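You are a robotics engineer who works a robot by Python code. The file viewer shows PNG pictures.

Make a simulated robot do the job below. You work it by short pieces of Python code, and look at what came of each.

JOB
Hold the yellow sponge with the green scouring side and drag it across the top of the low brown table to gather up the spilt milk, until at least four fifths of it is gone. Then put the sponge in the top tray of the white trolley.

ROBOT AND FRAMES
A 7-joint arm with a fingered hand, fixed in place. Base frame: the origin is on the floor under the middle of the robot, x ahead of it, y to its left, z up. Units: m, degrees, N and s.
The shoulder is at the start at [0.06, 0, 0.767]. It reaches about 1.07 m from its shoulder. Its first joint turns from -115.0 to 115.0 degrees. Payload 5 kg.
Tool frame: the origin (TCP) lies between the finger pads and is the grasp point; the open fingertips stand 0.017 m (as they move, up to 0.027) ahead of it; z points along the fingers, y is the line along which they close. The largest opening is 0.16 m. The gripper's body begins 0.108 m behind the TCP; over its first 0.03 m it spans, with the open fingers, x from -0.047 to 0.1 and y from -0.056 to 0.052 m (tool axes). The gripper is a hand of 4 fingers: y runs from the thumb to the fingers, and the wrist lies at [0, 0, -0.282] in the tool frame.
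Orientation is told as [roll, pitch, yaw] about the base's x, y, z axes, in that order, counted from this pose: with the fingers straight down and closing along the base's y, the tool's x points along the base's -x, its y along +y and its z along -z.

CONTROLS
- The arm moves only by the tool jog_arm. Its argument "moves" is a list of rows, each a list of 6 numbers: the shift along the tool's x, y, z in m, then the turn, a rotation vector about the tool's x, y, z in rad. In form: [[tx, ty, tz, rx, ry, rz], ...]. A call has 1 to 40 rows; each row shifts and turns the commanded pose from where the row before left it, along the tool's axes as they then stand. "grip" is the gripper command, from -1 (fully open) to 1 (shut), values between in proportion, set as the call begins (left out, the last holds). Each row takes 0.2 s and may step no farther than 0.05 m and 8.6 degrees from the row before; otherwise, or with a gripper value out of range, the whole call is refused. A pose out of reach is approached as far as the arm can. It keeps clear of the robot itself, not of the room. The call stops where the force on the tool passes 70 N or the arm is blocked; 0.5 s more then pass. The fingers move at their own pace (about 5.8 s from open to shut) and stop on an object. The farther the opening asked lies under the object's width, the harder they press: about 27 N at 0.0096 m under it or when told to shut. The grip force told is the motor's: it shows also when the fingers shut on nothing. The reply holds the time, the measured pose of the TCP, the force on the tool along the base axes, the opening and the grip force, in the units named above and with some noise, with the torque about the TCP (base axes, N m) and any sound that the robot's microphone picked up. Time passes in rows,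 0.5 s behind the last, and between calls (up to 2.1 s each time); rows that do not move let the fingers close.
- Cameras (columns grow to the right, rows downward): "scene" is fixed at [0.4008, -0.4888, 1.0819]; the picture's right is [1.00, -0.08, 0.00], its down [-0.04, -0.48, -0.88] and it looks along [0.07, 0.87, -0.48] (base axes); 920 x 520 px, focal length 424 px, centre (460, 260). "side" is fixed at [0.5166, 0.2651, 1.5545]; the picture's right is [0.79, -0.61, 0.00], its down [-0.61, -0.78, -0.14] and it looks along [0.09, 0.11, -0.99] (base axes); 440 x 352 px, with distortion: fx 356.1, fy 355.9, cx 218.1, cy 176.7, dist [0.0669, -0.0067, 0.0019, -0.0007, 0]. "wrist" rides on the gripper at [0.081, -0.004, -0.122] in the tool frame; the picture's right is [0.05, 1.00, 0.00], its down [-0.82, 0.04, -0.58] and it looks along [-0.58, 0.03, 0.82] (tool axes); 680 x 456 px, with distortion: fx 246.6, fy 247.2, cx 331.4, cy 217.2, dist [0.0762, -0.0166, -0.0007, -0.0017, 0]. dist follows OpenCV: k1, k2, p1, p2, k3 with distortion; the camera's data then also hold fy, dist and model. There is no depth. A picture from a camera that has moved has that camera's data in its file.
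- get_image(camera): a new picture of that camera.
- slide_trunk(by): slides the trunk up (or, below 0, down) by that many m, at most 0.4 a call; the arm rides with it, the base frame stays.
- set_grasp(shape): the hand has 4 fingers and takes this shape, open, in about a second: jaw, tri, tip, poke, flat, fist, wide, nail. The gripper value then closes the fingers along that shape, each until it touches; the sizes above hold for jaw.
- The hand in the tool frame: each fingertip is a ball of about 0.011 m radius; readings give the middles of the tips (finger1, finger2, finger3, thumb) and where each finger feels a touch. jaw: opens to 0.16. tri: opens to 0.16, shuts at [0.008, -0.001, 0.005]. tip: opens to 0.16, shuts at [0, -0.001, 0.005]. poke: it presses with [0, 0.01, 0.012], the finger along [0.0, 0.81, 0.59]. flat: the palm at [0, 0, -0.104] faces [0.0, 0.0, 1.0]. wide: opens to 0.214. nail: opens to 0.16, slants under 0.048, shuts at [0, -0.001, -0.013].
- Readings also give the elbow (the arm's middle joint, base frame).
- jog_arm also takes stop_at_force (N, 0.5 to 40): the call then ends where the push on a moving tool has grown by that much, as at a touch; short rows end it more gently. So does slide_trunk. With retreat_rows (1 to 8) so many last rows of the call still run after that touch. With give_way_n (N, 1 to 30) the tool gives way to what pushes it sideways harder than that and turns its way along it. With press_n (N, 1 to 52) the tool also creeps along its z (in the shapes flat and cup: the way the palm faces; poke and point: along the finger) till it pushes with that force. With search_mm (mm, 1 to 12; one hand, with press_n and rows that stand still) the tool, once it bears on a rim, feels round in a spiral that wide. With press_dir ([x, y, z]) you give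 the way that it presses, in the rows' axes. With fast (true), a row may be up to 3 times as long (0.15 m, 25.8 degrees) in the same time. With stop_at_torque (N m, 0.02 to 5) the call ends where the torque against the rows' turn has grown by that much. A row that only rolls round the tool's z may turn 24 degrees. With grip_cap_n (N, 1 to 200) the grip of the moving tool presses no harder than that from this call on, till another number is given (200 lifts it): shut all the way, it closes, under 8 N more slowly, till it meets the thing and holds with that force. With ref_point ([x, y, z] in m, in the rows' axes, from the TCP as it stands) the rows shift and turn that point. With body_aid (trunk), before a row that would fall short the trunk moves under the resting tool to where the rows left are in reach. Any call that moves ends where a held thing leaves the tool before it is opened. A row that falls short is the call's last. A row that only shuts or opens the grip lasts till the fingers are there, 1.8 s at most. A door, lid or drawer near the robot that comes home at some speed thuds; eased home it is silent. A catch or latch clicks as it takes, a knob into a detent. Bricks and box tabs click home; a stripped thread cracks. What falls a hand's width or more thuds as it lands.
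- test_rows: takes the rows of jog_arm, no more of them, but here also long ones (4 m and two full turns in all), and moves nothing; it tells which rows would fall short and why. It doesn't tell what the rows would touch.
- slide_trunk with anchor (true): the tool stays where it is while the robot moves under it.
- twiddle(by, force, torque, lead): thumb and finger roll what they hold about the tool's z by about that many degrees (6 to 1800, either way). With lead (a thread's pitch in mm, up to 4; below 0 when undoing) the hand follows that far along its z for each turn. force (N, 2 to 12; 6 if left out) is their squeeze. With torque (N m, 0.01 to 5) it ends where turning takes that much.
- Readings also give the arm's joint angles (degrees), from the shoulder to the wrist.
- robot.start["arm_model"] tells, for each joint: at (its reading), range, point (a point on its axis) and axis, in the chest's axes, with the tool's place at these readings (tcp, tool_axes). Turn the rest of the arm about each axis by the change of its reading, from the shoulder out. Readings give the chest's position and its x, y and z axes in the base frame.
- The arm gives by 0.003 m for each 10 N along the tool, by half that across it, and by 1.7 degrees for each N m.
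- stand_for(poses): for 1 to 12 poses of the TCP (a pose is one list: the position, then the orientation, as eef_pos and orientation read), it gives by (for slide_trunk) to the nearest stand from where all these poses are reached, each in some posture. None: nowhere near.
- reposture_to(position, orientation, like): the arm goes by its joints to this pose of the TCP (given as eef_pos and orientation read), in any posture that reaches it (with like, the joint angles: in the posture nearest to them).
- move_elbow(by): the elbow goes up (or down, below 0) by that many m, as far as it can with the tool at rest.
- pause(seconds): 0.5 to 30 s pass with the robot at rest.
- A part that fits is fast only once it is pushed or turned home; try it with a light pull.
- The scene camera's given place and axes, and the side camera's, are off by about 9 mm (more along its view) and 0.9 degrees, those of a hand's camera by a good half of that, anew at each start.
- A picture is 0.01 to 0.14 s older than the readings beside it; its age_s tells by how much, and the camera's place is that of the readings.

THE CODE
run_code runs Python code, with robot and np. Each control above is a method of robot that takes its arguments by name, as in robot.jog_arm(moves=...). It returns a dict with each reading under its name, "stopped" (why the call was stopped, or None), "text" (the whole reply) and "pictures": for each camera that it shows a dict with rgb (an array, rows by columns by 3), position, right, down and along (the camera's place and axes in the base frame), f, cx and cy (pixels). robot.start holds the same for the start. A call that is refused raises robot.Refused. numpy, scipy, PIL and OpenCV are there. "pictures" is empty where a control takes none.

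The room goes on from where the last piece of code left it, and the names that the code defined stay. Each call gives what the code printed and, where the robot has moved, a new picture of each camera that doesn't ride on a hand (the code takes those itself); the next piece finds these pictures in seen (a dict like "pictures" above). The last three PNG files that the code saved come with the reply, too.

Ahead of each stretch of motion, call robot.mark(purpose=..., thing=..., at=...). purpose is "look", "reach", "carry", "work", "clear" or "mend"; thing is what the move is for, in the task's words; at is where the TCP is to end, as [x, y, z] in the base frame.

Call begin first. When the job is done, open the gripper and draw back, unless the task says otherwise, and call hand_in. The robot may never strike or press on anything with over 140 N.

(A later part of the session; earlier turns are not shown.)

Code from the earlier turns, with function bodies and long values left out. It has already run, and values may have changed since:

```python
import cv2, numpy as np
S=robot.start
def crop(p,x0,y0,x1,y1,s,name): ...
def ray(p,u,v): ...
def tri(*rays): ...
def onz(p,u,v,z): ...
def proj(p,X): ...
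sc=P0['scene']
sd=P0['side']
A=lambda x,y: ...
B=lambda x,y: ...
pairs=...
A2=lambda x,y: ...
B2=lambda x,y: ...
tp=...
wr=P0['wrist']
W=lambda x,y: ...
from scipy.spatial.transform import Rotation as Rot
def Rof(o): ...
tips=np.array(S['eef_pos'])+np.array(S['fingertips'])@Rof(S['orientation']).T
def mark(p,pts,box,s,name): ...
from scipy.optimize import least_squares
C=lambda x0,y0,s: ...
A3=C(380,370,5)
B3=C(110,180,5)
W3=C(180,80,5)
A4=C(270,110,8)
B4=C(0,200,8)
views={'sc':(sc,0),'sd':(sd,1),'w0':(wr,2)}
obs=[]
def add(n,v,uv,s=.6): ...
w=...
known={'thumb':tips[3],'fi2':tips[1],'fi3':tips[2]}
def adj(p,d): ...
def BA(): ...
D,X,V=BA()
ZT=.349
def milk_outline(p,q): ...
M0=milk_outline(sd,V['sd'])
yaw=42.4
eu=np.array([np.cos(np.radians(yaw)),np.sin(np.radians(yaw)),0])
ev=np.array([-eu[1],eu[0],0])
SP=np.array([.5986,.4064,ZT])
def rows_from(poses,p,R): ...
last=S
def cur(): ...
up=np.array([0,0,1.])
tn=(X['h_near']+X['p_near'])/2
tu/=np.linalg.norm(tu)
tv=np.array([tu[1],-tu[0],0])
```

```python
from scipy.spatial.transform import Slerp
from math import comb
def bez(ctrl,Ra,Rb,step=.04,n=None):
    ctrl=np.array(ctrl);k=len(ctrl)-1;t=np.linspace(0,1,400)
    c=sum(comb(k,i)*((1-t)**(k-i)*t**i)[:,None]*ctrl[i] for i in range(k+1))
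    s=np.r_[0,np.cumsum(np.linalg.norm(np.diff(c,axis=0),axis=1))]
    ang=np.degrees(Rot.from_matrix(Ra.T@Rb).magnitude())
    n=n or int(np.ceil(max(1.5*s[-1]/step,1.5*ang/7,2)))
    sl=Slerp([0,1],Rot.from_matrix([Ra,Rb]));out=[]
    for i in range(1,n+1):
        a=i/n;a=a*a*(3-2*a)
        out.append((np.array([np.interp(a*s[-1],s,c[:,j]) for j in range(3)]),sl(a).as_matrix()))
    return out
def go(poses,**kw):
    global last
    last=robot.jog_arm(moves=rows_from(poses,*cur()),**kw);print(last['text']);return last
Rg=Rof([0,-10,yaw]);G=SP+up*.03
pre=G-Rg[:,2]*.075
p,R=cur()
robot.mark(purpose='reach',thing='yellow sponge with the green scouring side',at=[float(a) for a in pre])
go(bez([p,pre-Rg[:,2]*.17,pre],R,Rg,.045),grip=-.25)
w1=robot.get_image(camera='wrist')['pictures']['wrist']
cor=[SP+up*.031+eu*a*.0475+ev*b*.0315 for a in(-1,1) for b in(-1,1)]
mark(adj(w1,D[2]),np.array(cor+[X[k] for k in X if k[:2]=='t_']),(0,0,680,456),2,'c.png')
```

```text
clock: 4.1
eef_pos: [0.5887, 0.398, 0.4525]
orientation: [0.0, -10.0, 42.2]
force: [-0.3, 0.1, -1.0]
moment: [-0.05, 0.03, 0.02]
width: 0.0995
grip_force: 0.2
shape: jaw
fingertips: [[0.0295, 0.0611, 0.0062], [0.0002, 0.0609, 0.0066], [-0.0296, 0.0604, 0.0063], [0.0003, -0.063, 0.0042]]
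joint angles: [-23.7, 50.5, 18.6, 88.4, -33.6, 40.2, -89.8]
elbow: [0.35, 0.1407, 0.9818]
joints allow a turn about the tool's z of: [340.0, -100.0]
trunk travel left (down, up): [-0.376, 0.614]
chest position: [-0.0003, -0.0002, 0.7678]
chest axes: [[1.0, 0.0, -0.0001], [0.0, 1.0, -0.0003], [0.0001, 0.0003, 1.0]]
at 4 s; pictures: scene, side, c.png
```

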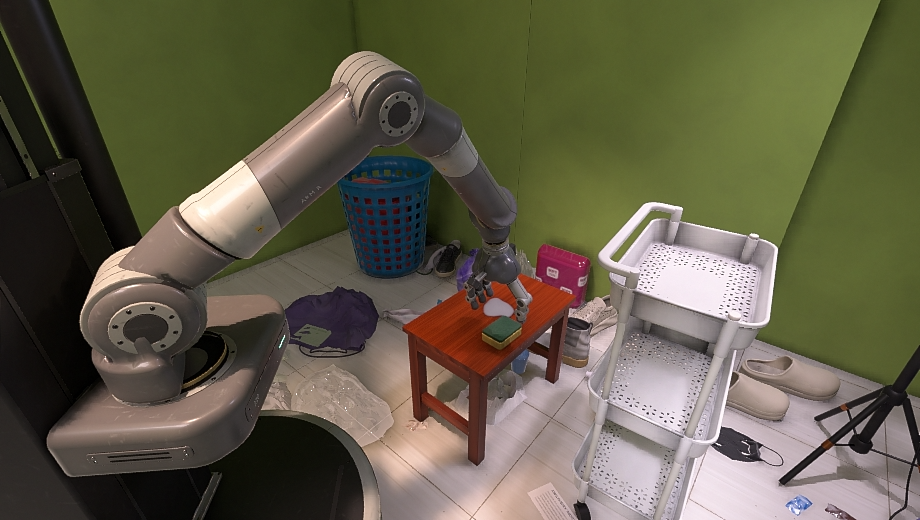

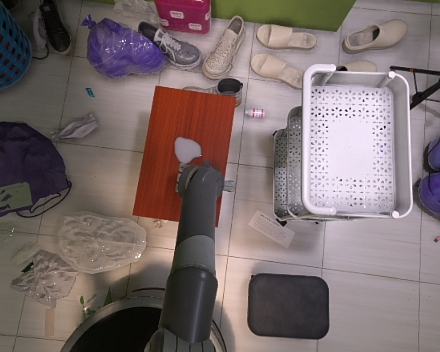

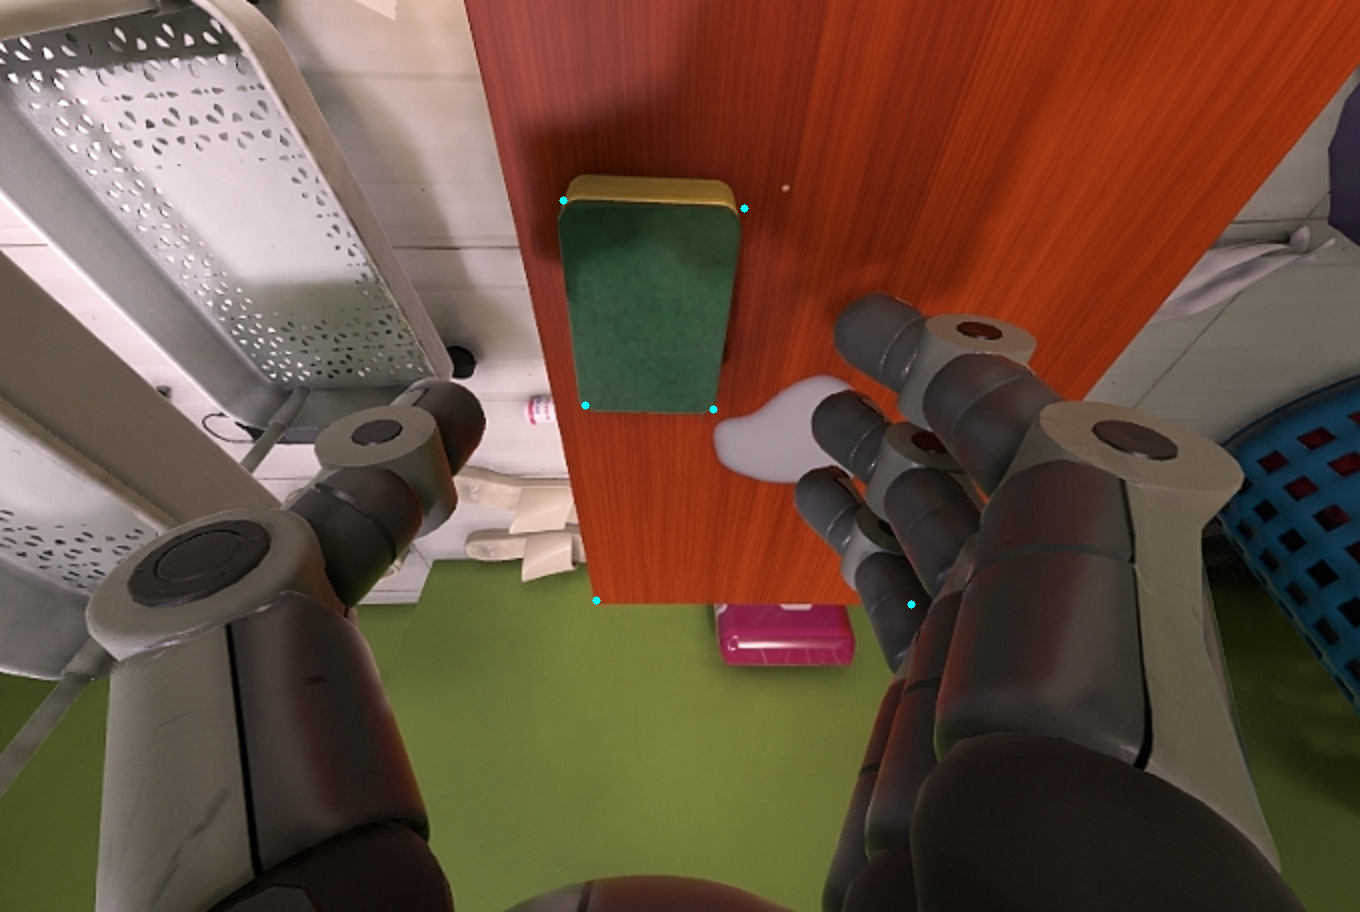

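```python
views['w1']=(w1,2)
add('t_dot','w1',W(786,188));add('t_dot','w0',W3(677,727));add('t_dot','sd',B(489,822))
add('t_farright','w1',W(594,603));add('f4','w1',W(396,19))
D,X,V=BA()
for k,v in X.items():
    if k[0] in 'thp' or k[:2]=='fl':print(k,v.round(4))
ZT=X['t_dot'][2]
for nm,pt in [('near',(650,202)),('far',(650,413)),('L1',(560,235)),('L2',(579,390)),('R1',(740,240)),('R2',(719,395))]:
    q=onz(V['w1'],*W(*pt),ZT+.031)-SP;print(nm,round(q@eu,4),round(q@ev,4))
print((X['t_dot']-SP)@eu,(X['t_dot']-SP)@ev)
p,R=cur();mark(V['sc']|{'rgb':seen['scene']['rgb']},p+np.array(last['fingertips'])@R.T,(440,250,560,360),8,'a.png')
```

```text
cost 17.46721817891393 127
[[ 0.0096  0.0004  0.0179  0.0002  0.0085 -0.0035]
 [-0.0031 -0.0022  0.0012  0.0064  0.0155 -0.0025]
 [ 0.004  -0.0023 -0.0023 -0.0043 -0.0024  0.0121]]
fl2 [0.977  0.3139 0.6199]
fl3 [1.0041 0.2912 0.6211]
fl4 [1.0322 0.2676 0.6214]
h_far [0.9966 0.4069 0.7076]
h_near [0.7665 0.1316 0.7063]
p_far [1.1178 0.3026 0.6833]
p_near [0.8878 0.0295 0.6821]
t_dot [0.5309 0.4156 0.3495]
t_farleft [0.6639 0.7913 0.3493]
t_farright [0.8625 0.5866 0.3495]
t_nearleft [0.3356 0.471  0.3495]
t_nearright [0.533  0.2671 0.3493]
near -0.0485 -0.0006
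far 0.0501 0.0011
L1 -0.0357 -0.0328
L2 0.0368 -0.0324
R1 -0.0367 0.0323
R2 0.0371 0.0336
-0.04381731028679318 0.05246711708859398
at 4 s; pictures: a.png
```

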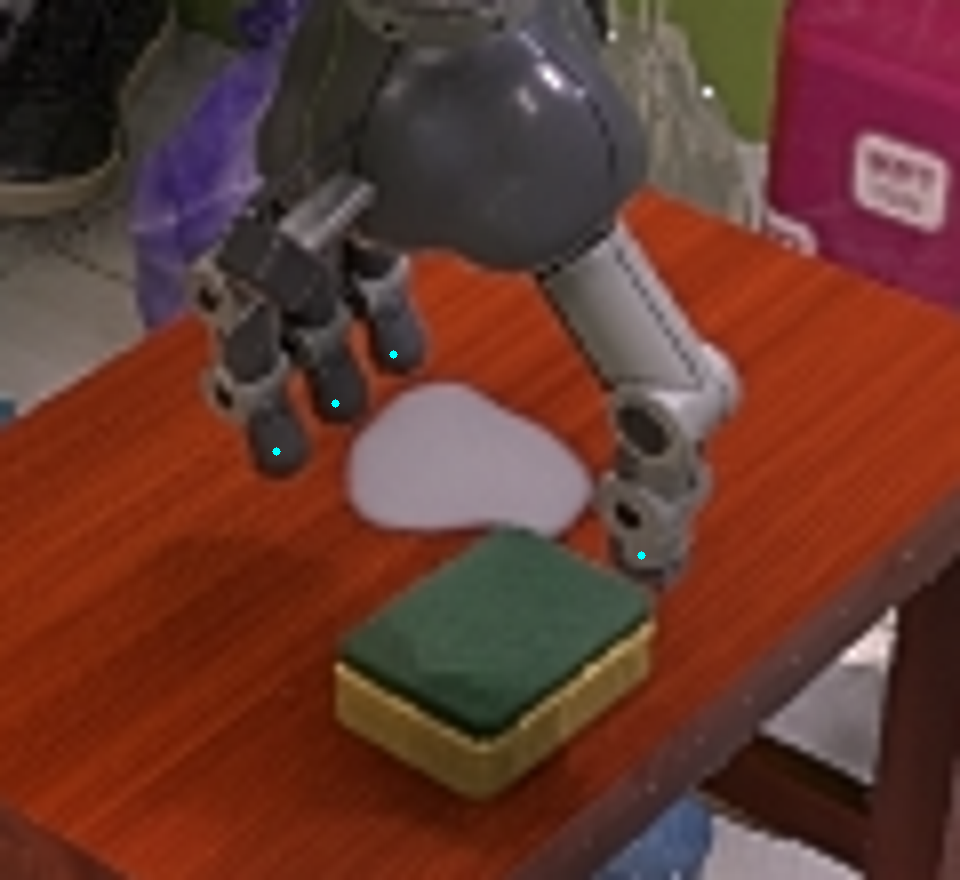

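```python
SP[2]=ZT
Rg=Rof([0,-10,42.9]);G=SP+up*.0275+ev*.001
robot.mark(purpose='reach',thing='yellow sponge with the green scouring side',at=[float(a) for a in G])
p,R=cur()
go(bez([p,G],R,Rg,n=6),grip=-.06)
if last['stopped'] is None and abs(last['force'][2])<4:
    last=robot.jog_arm(moves=[[0]*6],grip=1,grip_cap_n=16);print(last['text'])
w2=robot.get_image(camera='wrist')['pictures']['wrist'];crop(w2,0,0,680,456,2,'c.png')
crop(robot.get_image(camera='scene')['pictures']['scene'],440,270,560,370,8,'a.png')
```

```text
clock: 5.7
eef_pos: [0.5988, 0.4081, 0.3749]
orientation: [0.2, -9.8, 43.0]
force: [-1.3, -0.4, 0.0]
moment: [0.0, 0.02, 0.01]
width: 0.0835
grip_force: 0.1
shape: jaw
fingertips: [[0.0303, 0.0525, 0.0058], [-0.0005, 0.0516, 0.006], [-0.0296, 0.0519, 0.0061], [-0.001, -0.0543, 0.0039]]
joint angles: [-25.1, 60.0, 17.1, 82.7, -34.7, 35.9, -88.6]
elbow: [0.3766, 0.163, 0.9287]
joints allow a turn about the tool's z of: [330.0, -100.0]
trunk travel left (down, up): [-0.376, 0.614]
chest position: [-0.0003, -0.0002, 0.7678]
chest axes: [[1.0, 0.0, -0.0002], [0.0, 1.0, -0.0003], [0.0002, 0.0003, 1.0]]
clock: 10.3
eef_pos: [0.599, 0.4074, 0.3766]
orientation: [0.1, -9.9, 43.0]
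force: [0.6, -1.0, 2.1]
mean force: [-0.49, 0.31, 0.79]
moment: [-0.06, -0.08, 0.0]
width: 0.0326
grip_force: 16.7
shape: jaw
fingertips: [[0.0305, 0.0021, 0.005], [0.0, 0.0027, 0.0064], [-0.0301, 0.0019, 0.0051], [0.0003, -0.0519, 0.0042]]
joint angles: [-25.2, 59.9, 17.0, 82.8, -34.8, 35.8, -88.4]
elbow: [0.3729, 0.1579, 0.9286]
joints allow a turn about the tool's z of: [330.0, -100.0]
trunk travel left (down, up): [-0.376, 0.614]
chest position: [-0.0004, -0.0003, 0.7678]
chest axes: [[1.0, -0.0001, 0.0], [0.0001, 1.0, -0.0001], [0.0, 0.0001, 1.0]]
at 10 s; pictures: scene, side, c.png, a.png
```

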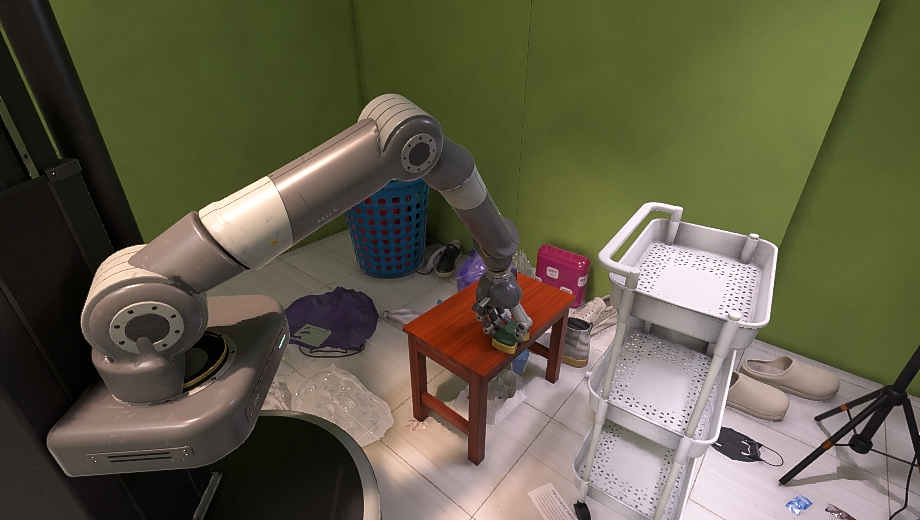

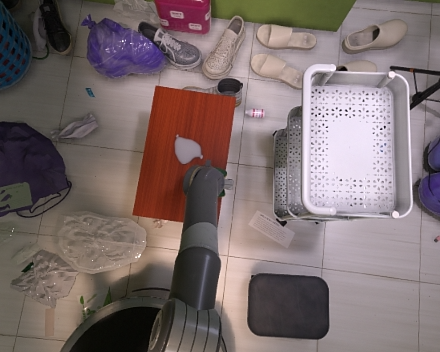

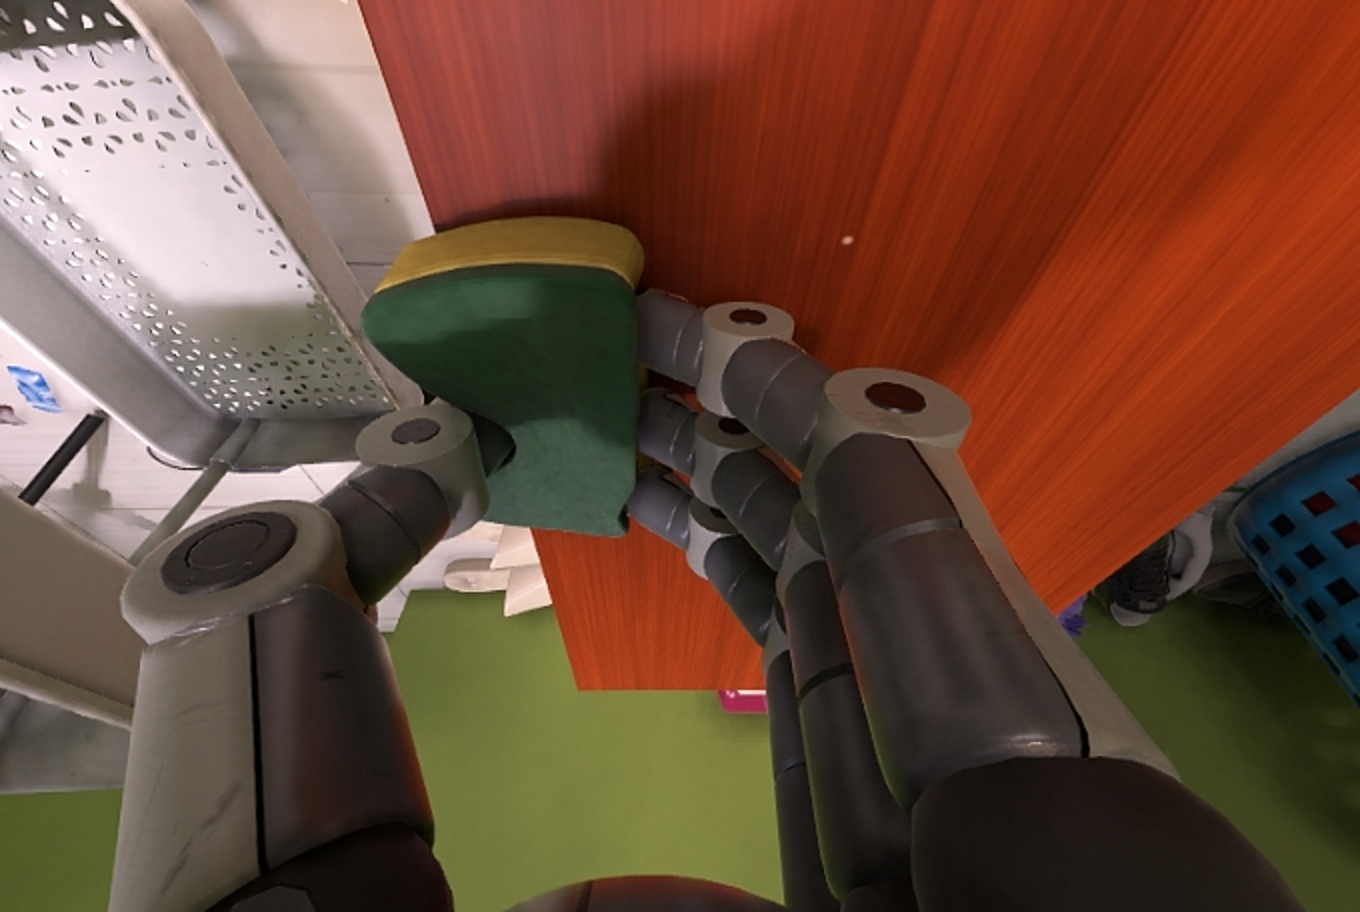

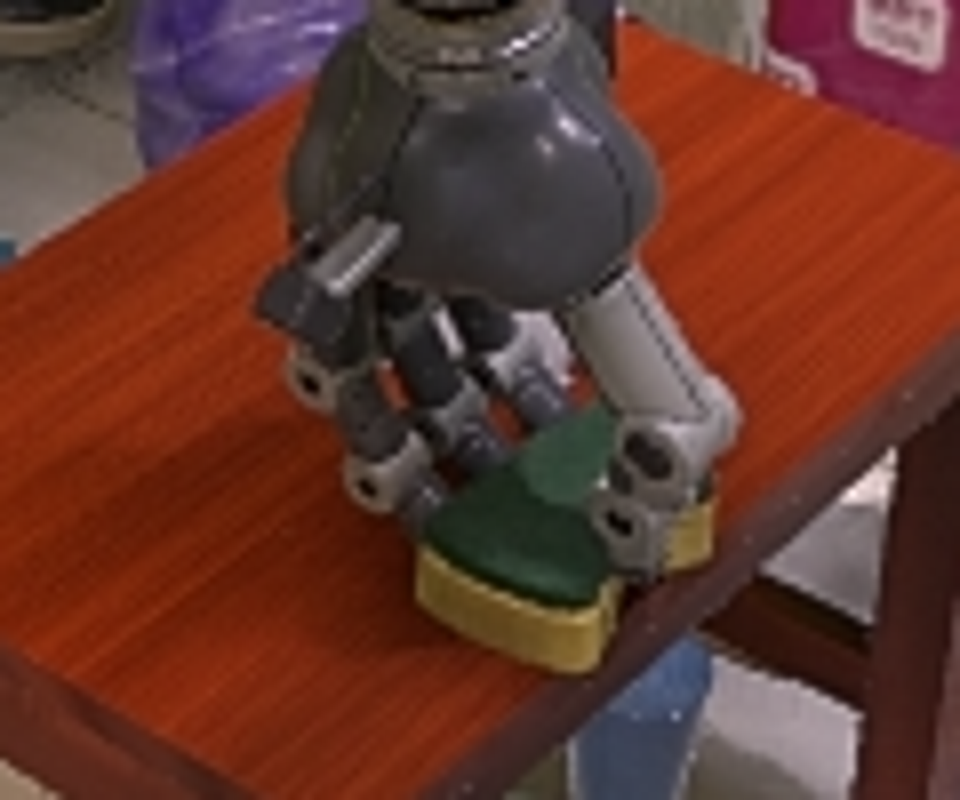

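```python
crop(seen['side'],150,120,250,210,9,'b.png')
q2=adj(w2,D[2]);p,R=cur()
for nm,pt,z in [('nearL',(365,305),.031),('nearmid',(520,266),.031),('nearR',(630,282),.031),('farR',(625,535),.031),('far',(490,522),.031),('dent',(514,445),.031),('botmid',(540,216),0),('botR',(640,245),0),('botL',(410,242),0)]:
    q=onz(q2,*W(*pt),ZT+z)-p;print(nm,round(q@eu,4),round(q@ev,4))
print(tri(ray(q2,*W(847,240)),ray(V['w1'],*W(786,188)),ray(V['w0'],*W3(677,727))))
M0=milk_outline(sd,V['sd']);print(len(M0),((M0-SP)@eu).min(),((M0-SP)@eu).max(),((M0-SP)@ev).min(),((M0-SP)@ev).max())
```

```text
nearL -0.0383 -0.0658
nearmid -0.0503 -0.0295
nearR -0.048 -0.0056
farR 0.0539 -0.0073
far 0.0476 -0.0551
dent 0.0069 -0.0403
botmid -0.0482 -0.0306
botR -0.0422 -0.0043
botL -0.0388 -0.0663
(array([0.53044491, 0.41474458, 0.3504497 ]), [0.0007, 0.0006, 0.0002])
504 0.0502182326021674 0.1384810776420682 0.037261935375869686 0.13445763129408933
at 10 s; pictures: b.png
```

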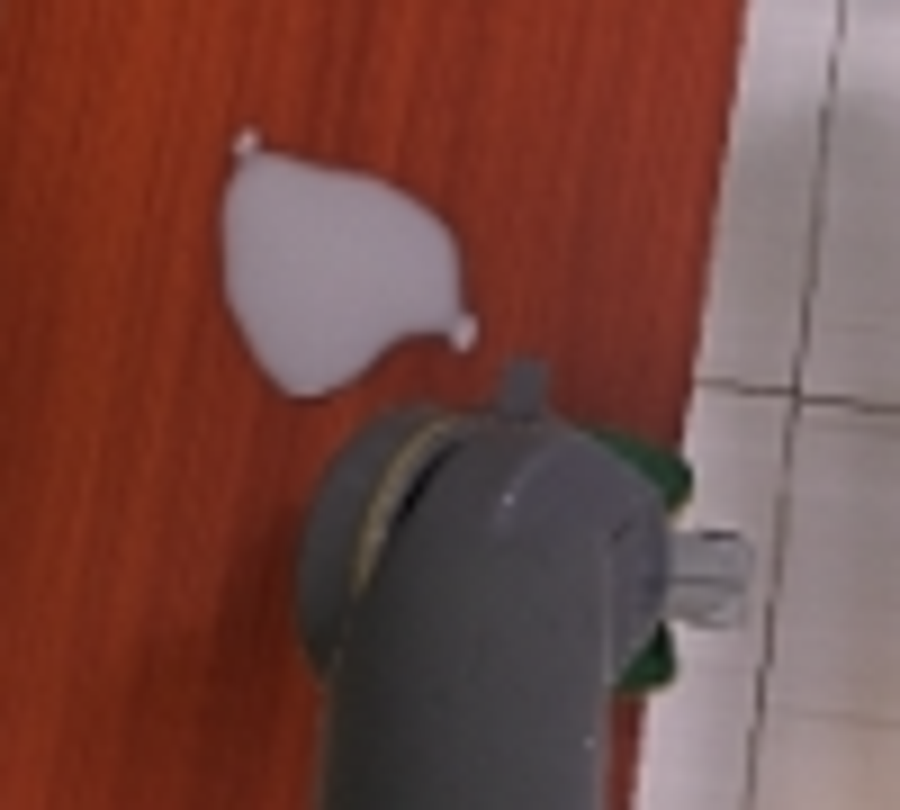

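```python
p,R=cur()
UV=lambda u,v,z:np.array([*(SP+eu*u+ev*v)[:2],z])
print(robot.test_rows(moves=rows_from([(UV(.094,.03,p[2]),R),(UV(.094,.2,p[2]-.005),R)],p,R))['text'])
e=UV(.094,.032,p[2])
robot.mark(purpose='work',thing='spilt milk on the low brown table',at=[float(a) for a in e])
pd=lambda:[float(a) for a in cur()[1].T@-up]
go(bez([p,UV(.04,.022,p[2]),UV(.09,.015,p[2]),e],R,R,n=10),press_n=4,press_dir=pd(),grip_cap_n=10)
def look():
    global w
    w=robot.get_image(camera='wrist')['pictures']['wrist'];crop(w,0,0,680,456,2,'c.png')
    crop(robot.get_image(camera='scene')['pictures']['scene'],420,255,580,375,7,'a.png')
    crop(robot.get_image(camera='side')['pictures']['side'],125,100,250,210,8,'b.png')
look()
```

```text
every row is in reach
fingertips at the last pose, as now bent (base frame): [[0.509, 0.599, 0.362], [0.531, 0.62, 0.366], [0.553, 0.639, 0.372], [0.566, 0.581, 0.368]]
clock: 12.9
eef_pos: [0.6452, 0.4934, 0.376]
orientation: [0.0, -10.0, 42.9]
force: [-0.2, -2.4, 2.5]
moment: [-0.1, -0.11, -0.07]
width: 0.0299
grip_force: 10.3
shape: jaw
fingertips: [[0.0294, 0.0011, 0.0051], [-0.0005, 0.002, 0.0063], [-0.0297, 0.0013, 0.0052], [-0.0003, -0.0504, 0.0039]]
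joint angles: [-31.6, 72.2, 17.9, 55.8, -36.5, 52.4, -96.0]
elbow: [0.3768, 0.2102, 0.8492]
joints allow a turn about the tool's z of: [310.0, -80.0]
trunk travel left (down, up): [-0.376, 0.614]
chest position: [-0.0005, -0.0004, 0.7678]
chest axes: [[1.0, -0.0001, 0.0001], [0.0001, 1.0, 0.0], [-0.0001, 0.0, 1.0]]
at 13 s; pictures: scene, side, c.png, a.png, b.png
```

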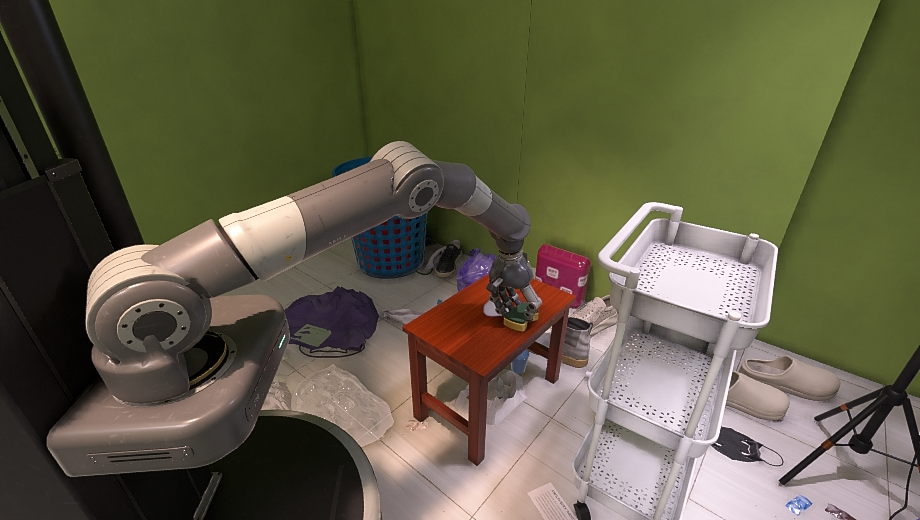

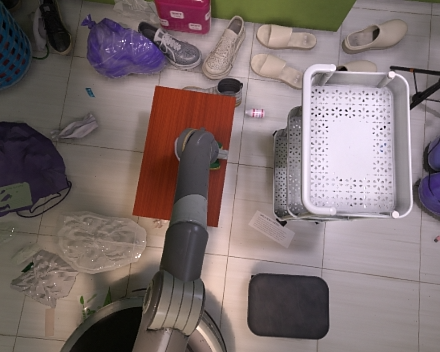

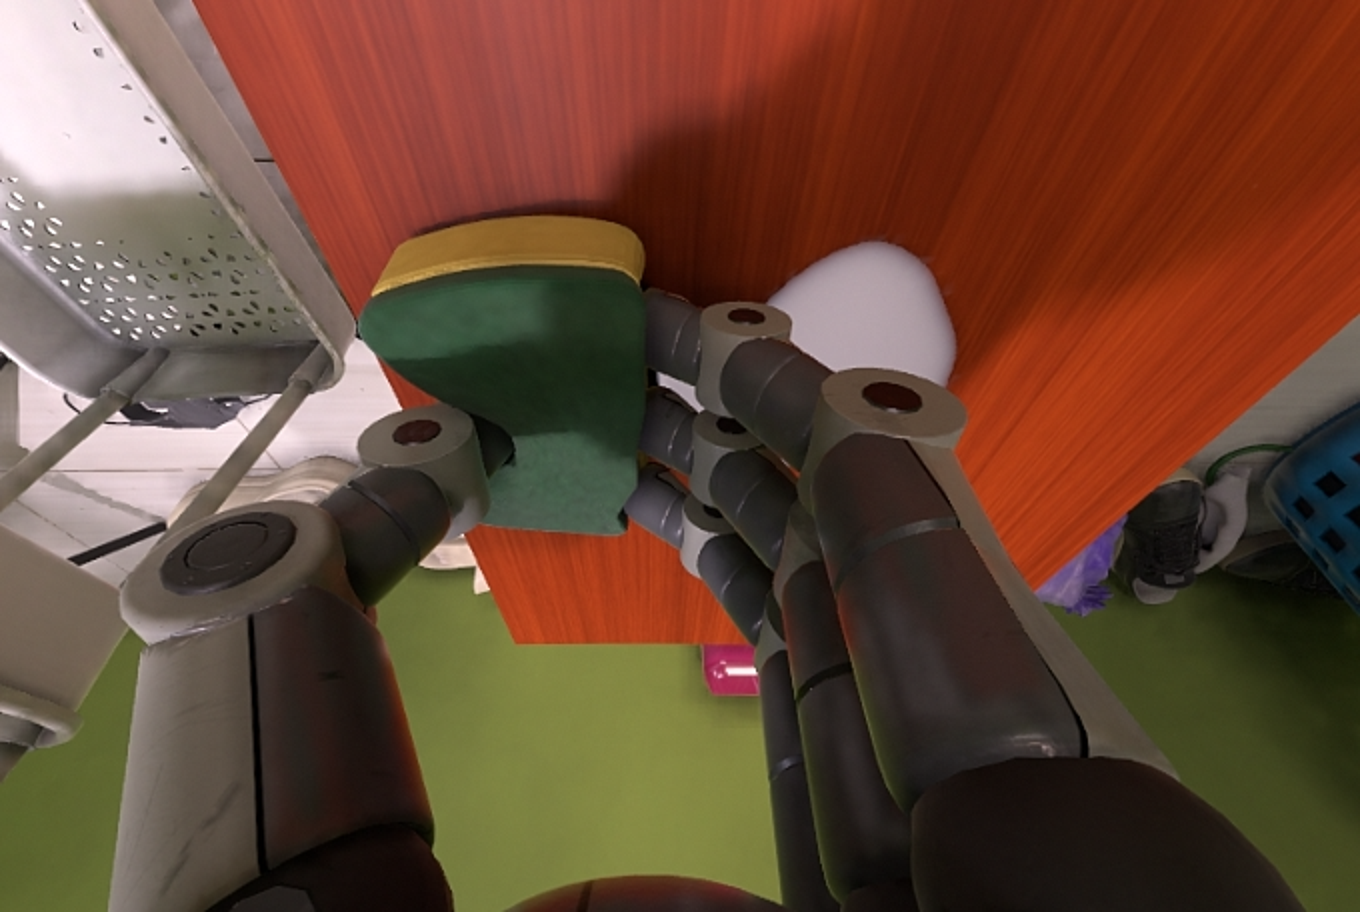

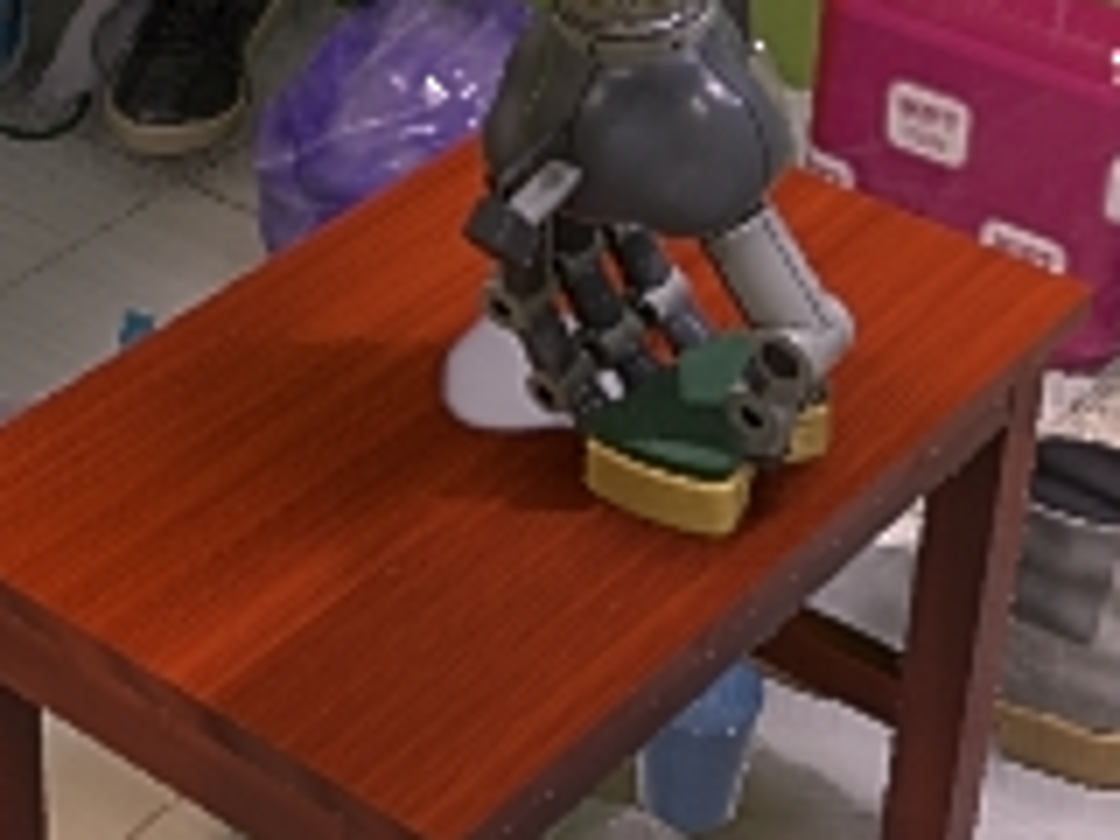

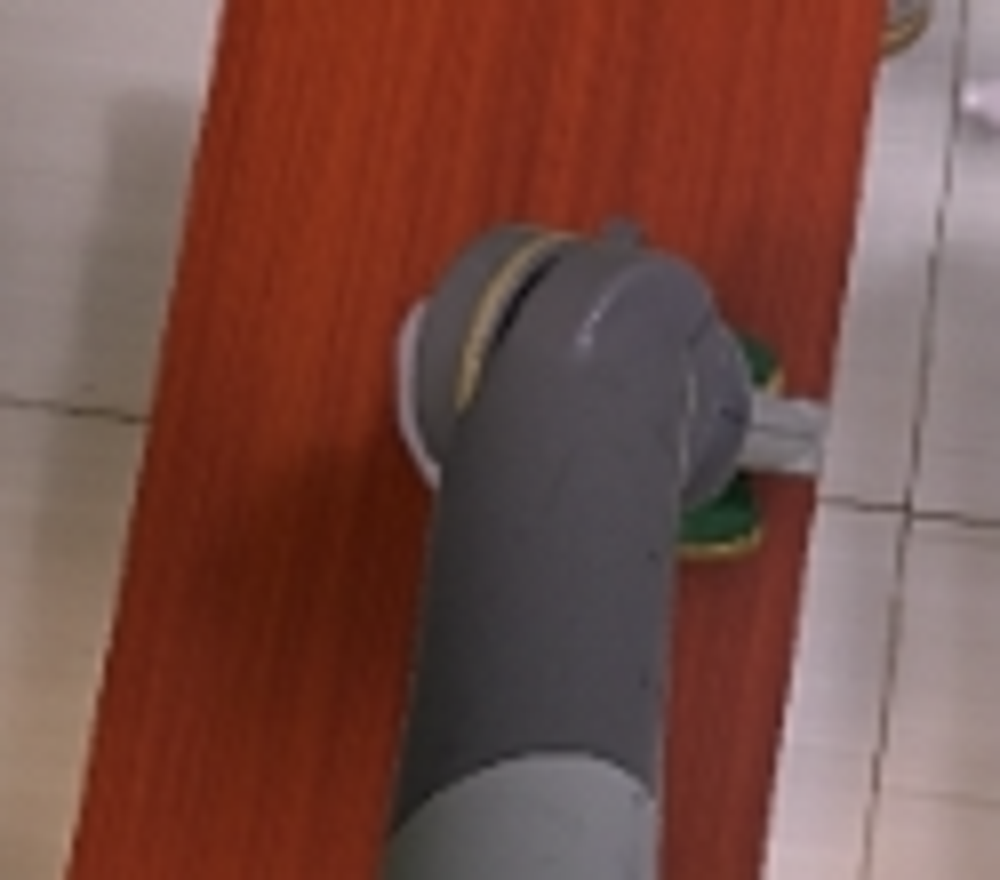

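```python
p,R=cur();e=UV(.094,.195,p[2])
robot.mark(purpose='work',thing='spilt milk on the low brown table',at=[float(a) for a in e])
def stroke(p,e,R,n):
    wt=np.minimum(np.minimum(np.arange(1,n+1),np.arange(n,0,-1)),3);a=np.cumsum(wt)/wt.sum()
    return [(p+(e-p)*t,R) for t in a]
go(stroke(p,e,R,20),press_n=5,press_dir=pd())
look()
```

```text
clock: 17.4
eef_pos: [0.5365, 0.6126, 0.3732]
orientation: [-0.3, -10.0, 43.1]
force: [0.9, -2.6, 5.7]
moment: [-0.14, -0.16, -0.02]
width: 0.0311
grip_force: 9.6
shape: jaw
fingertips: [[0.0297, 0.0008, 0.0053], [-0.0005, 0.002, 0.0063], [-0.0297, 0.0013, 0.0052], [0.0006, -0.0521, 0.004]]
touch: [[0.0365, -0.0019, 0.017], -, -, -]
joint angles: [-45.9, 74.2, 15.9, 51.1, -37.5, 55.2, -84.3]
elbow: [0.3209, 0.2788, 0.836]
joints allow a turn about the tool's z of: [290.0, -90.0]
trunk travel left (down, up): [-0.376, 0.614]
chest position: [-0.0005, -0.0004, 0.7678]
chest axes: [[1.0, 0.0, 0.0001], [0.0, 1.0, 0.0], [-0.0001, 0.0, 1.0]]
at 17 s; pictures: scene, side, c.png, a.png, b.png
```

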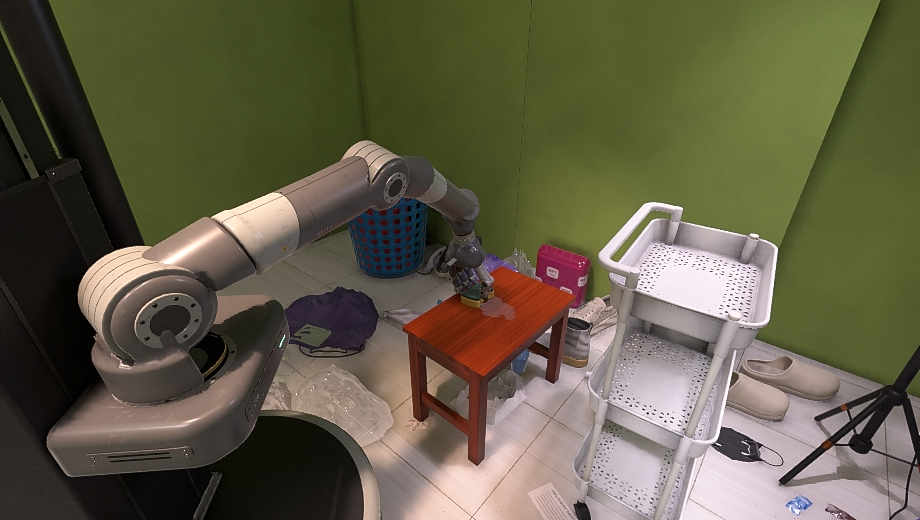

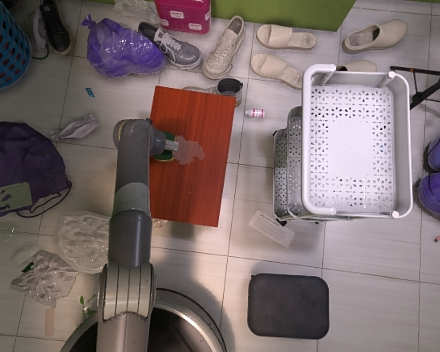

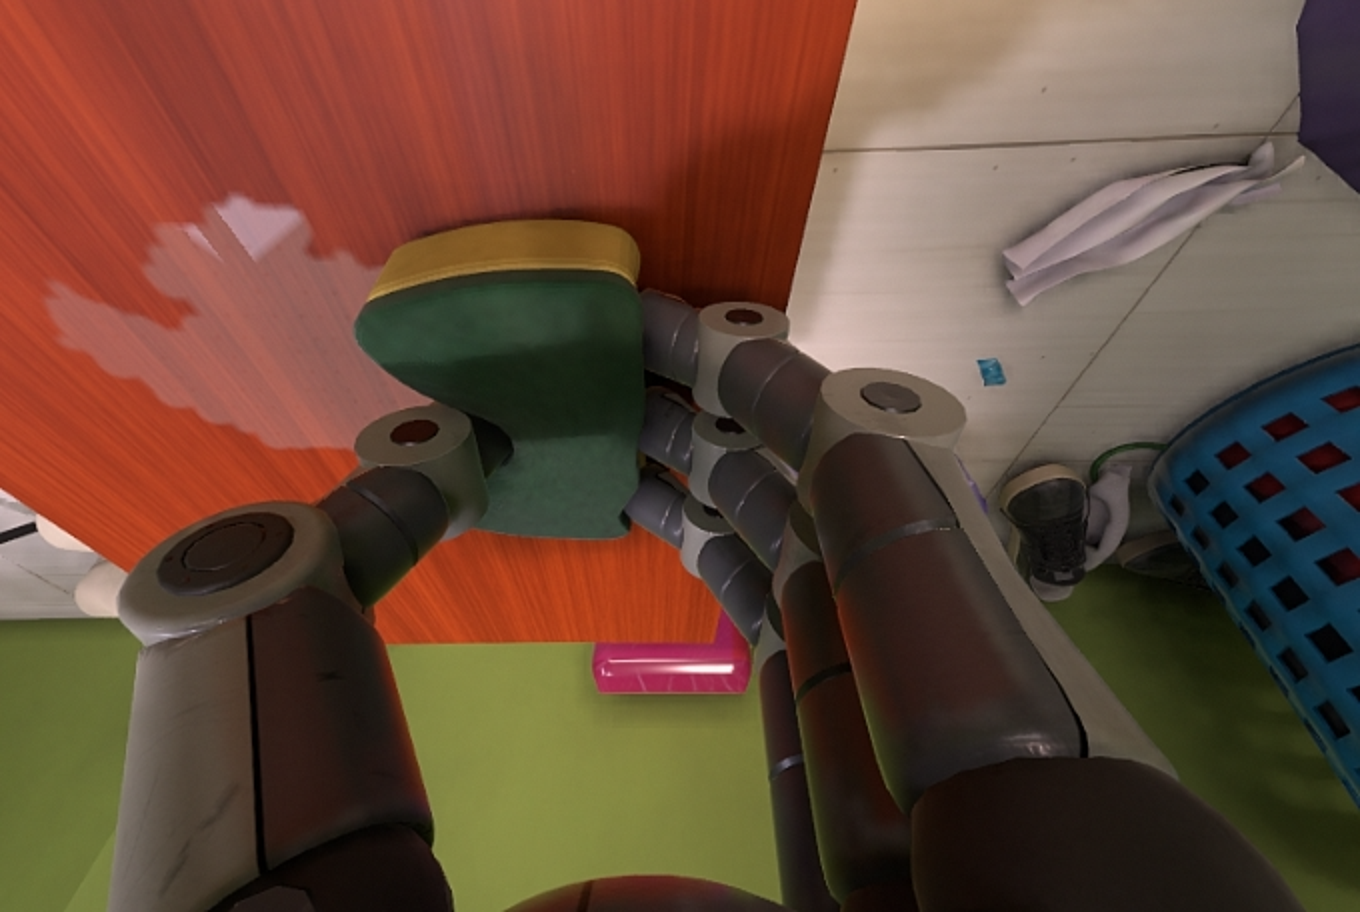

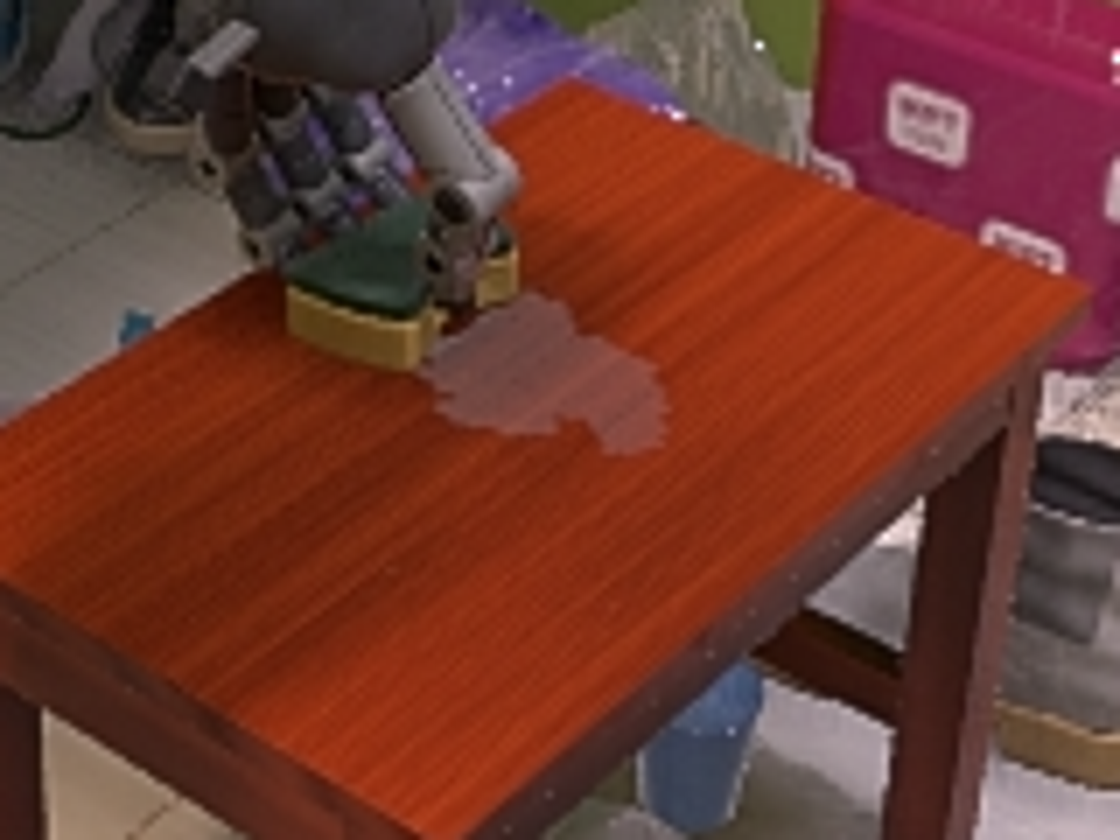

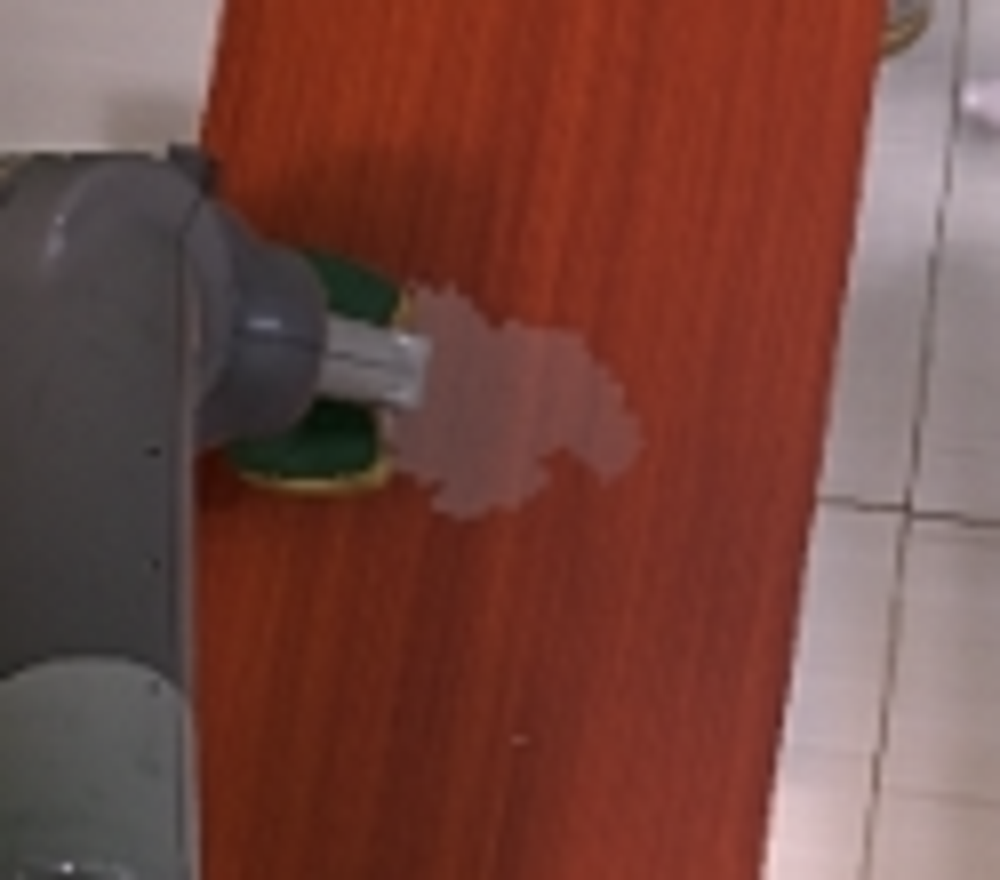

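```python
p,R=cur();e=UV(.094,.022,p[2]+.0005)
robot.mark(purpose='work',thing='spilt milk on the low brown table',at=[float(a) for a in e])
go(stroke(p,e,Rg,20),press_n=4,press_dir=pd())
look()
```

```text
clock: 21.7
eef_pos: [0.6528, 0.4889, 0.3746]
orientation: [0.5, -10.0, 43.1]
force: [-1.3, 1.8, 3.6]
moment: [-0.08, 0.04, -0.02]
width: 0.0302
grip_force: 9.6
shape: jaw
fingertips: [[0.0297, 0.0033, 0.0064], [-0.0005, 0.0026, 0.0074], [-0.0297, 0.0013, 0.0052], [0.0004, -0.0513, 0.0038]]
touch: [[0.0368, 0.0, 0.0193], -, -, -]
joint angles: [-30.6, 72.8, 18.3, 54.8, -36.1, 52.8, -97.7]
elbow: [0.3801, 0.2024, 0.8455]
joints allow a turn about the tool's z of: [310.0, -80.0]
trunk travel left (down, up): [-0.376, 0.614]
chest position: [-0.0005, -0.0004, 0.7678]
chest axes: [[1.0, 0.0, 0.0002], [0.0, 1.0, 0.0], [-0.0002, 0.0, 1.0]]
at 22 s; pictures: scene, side, c.png, a.png, b.png
```

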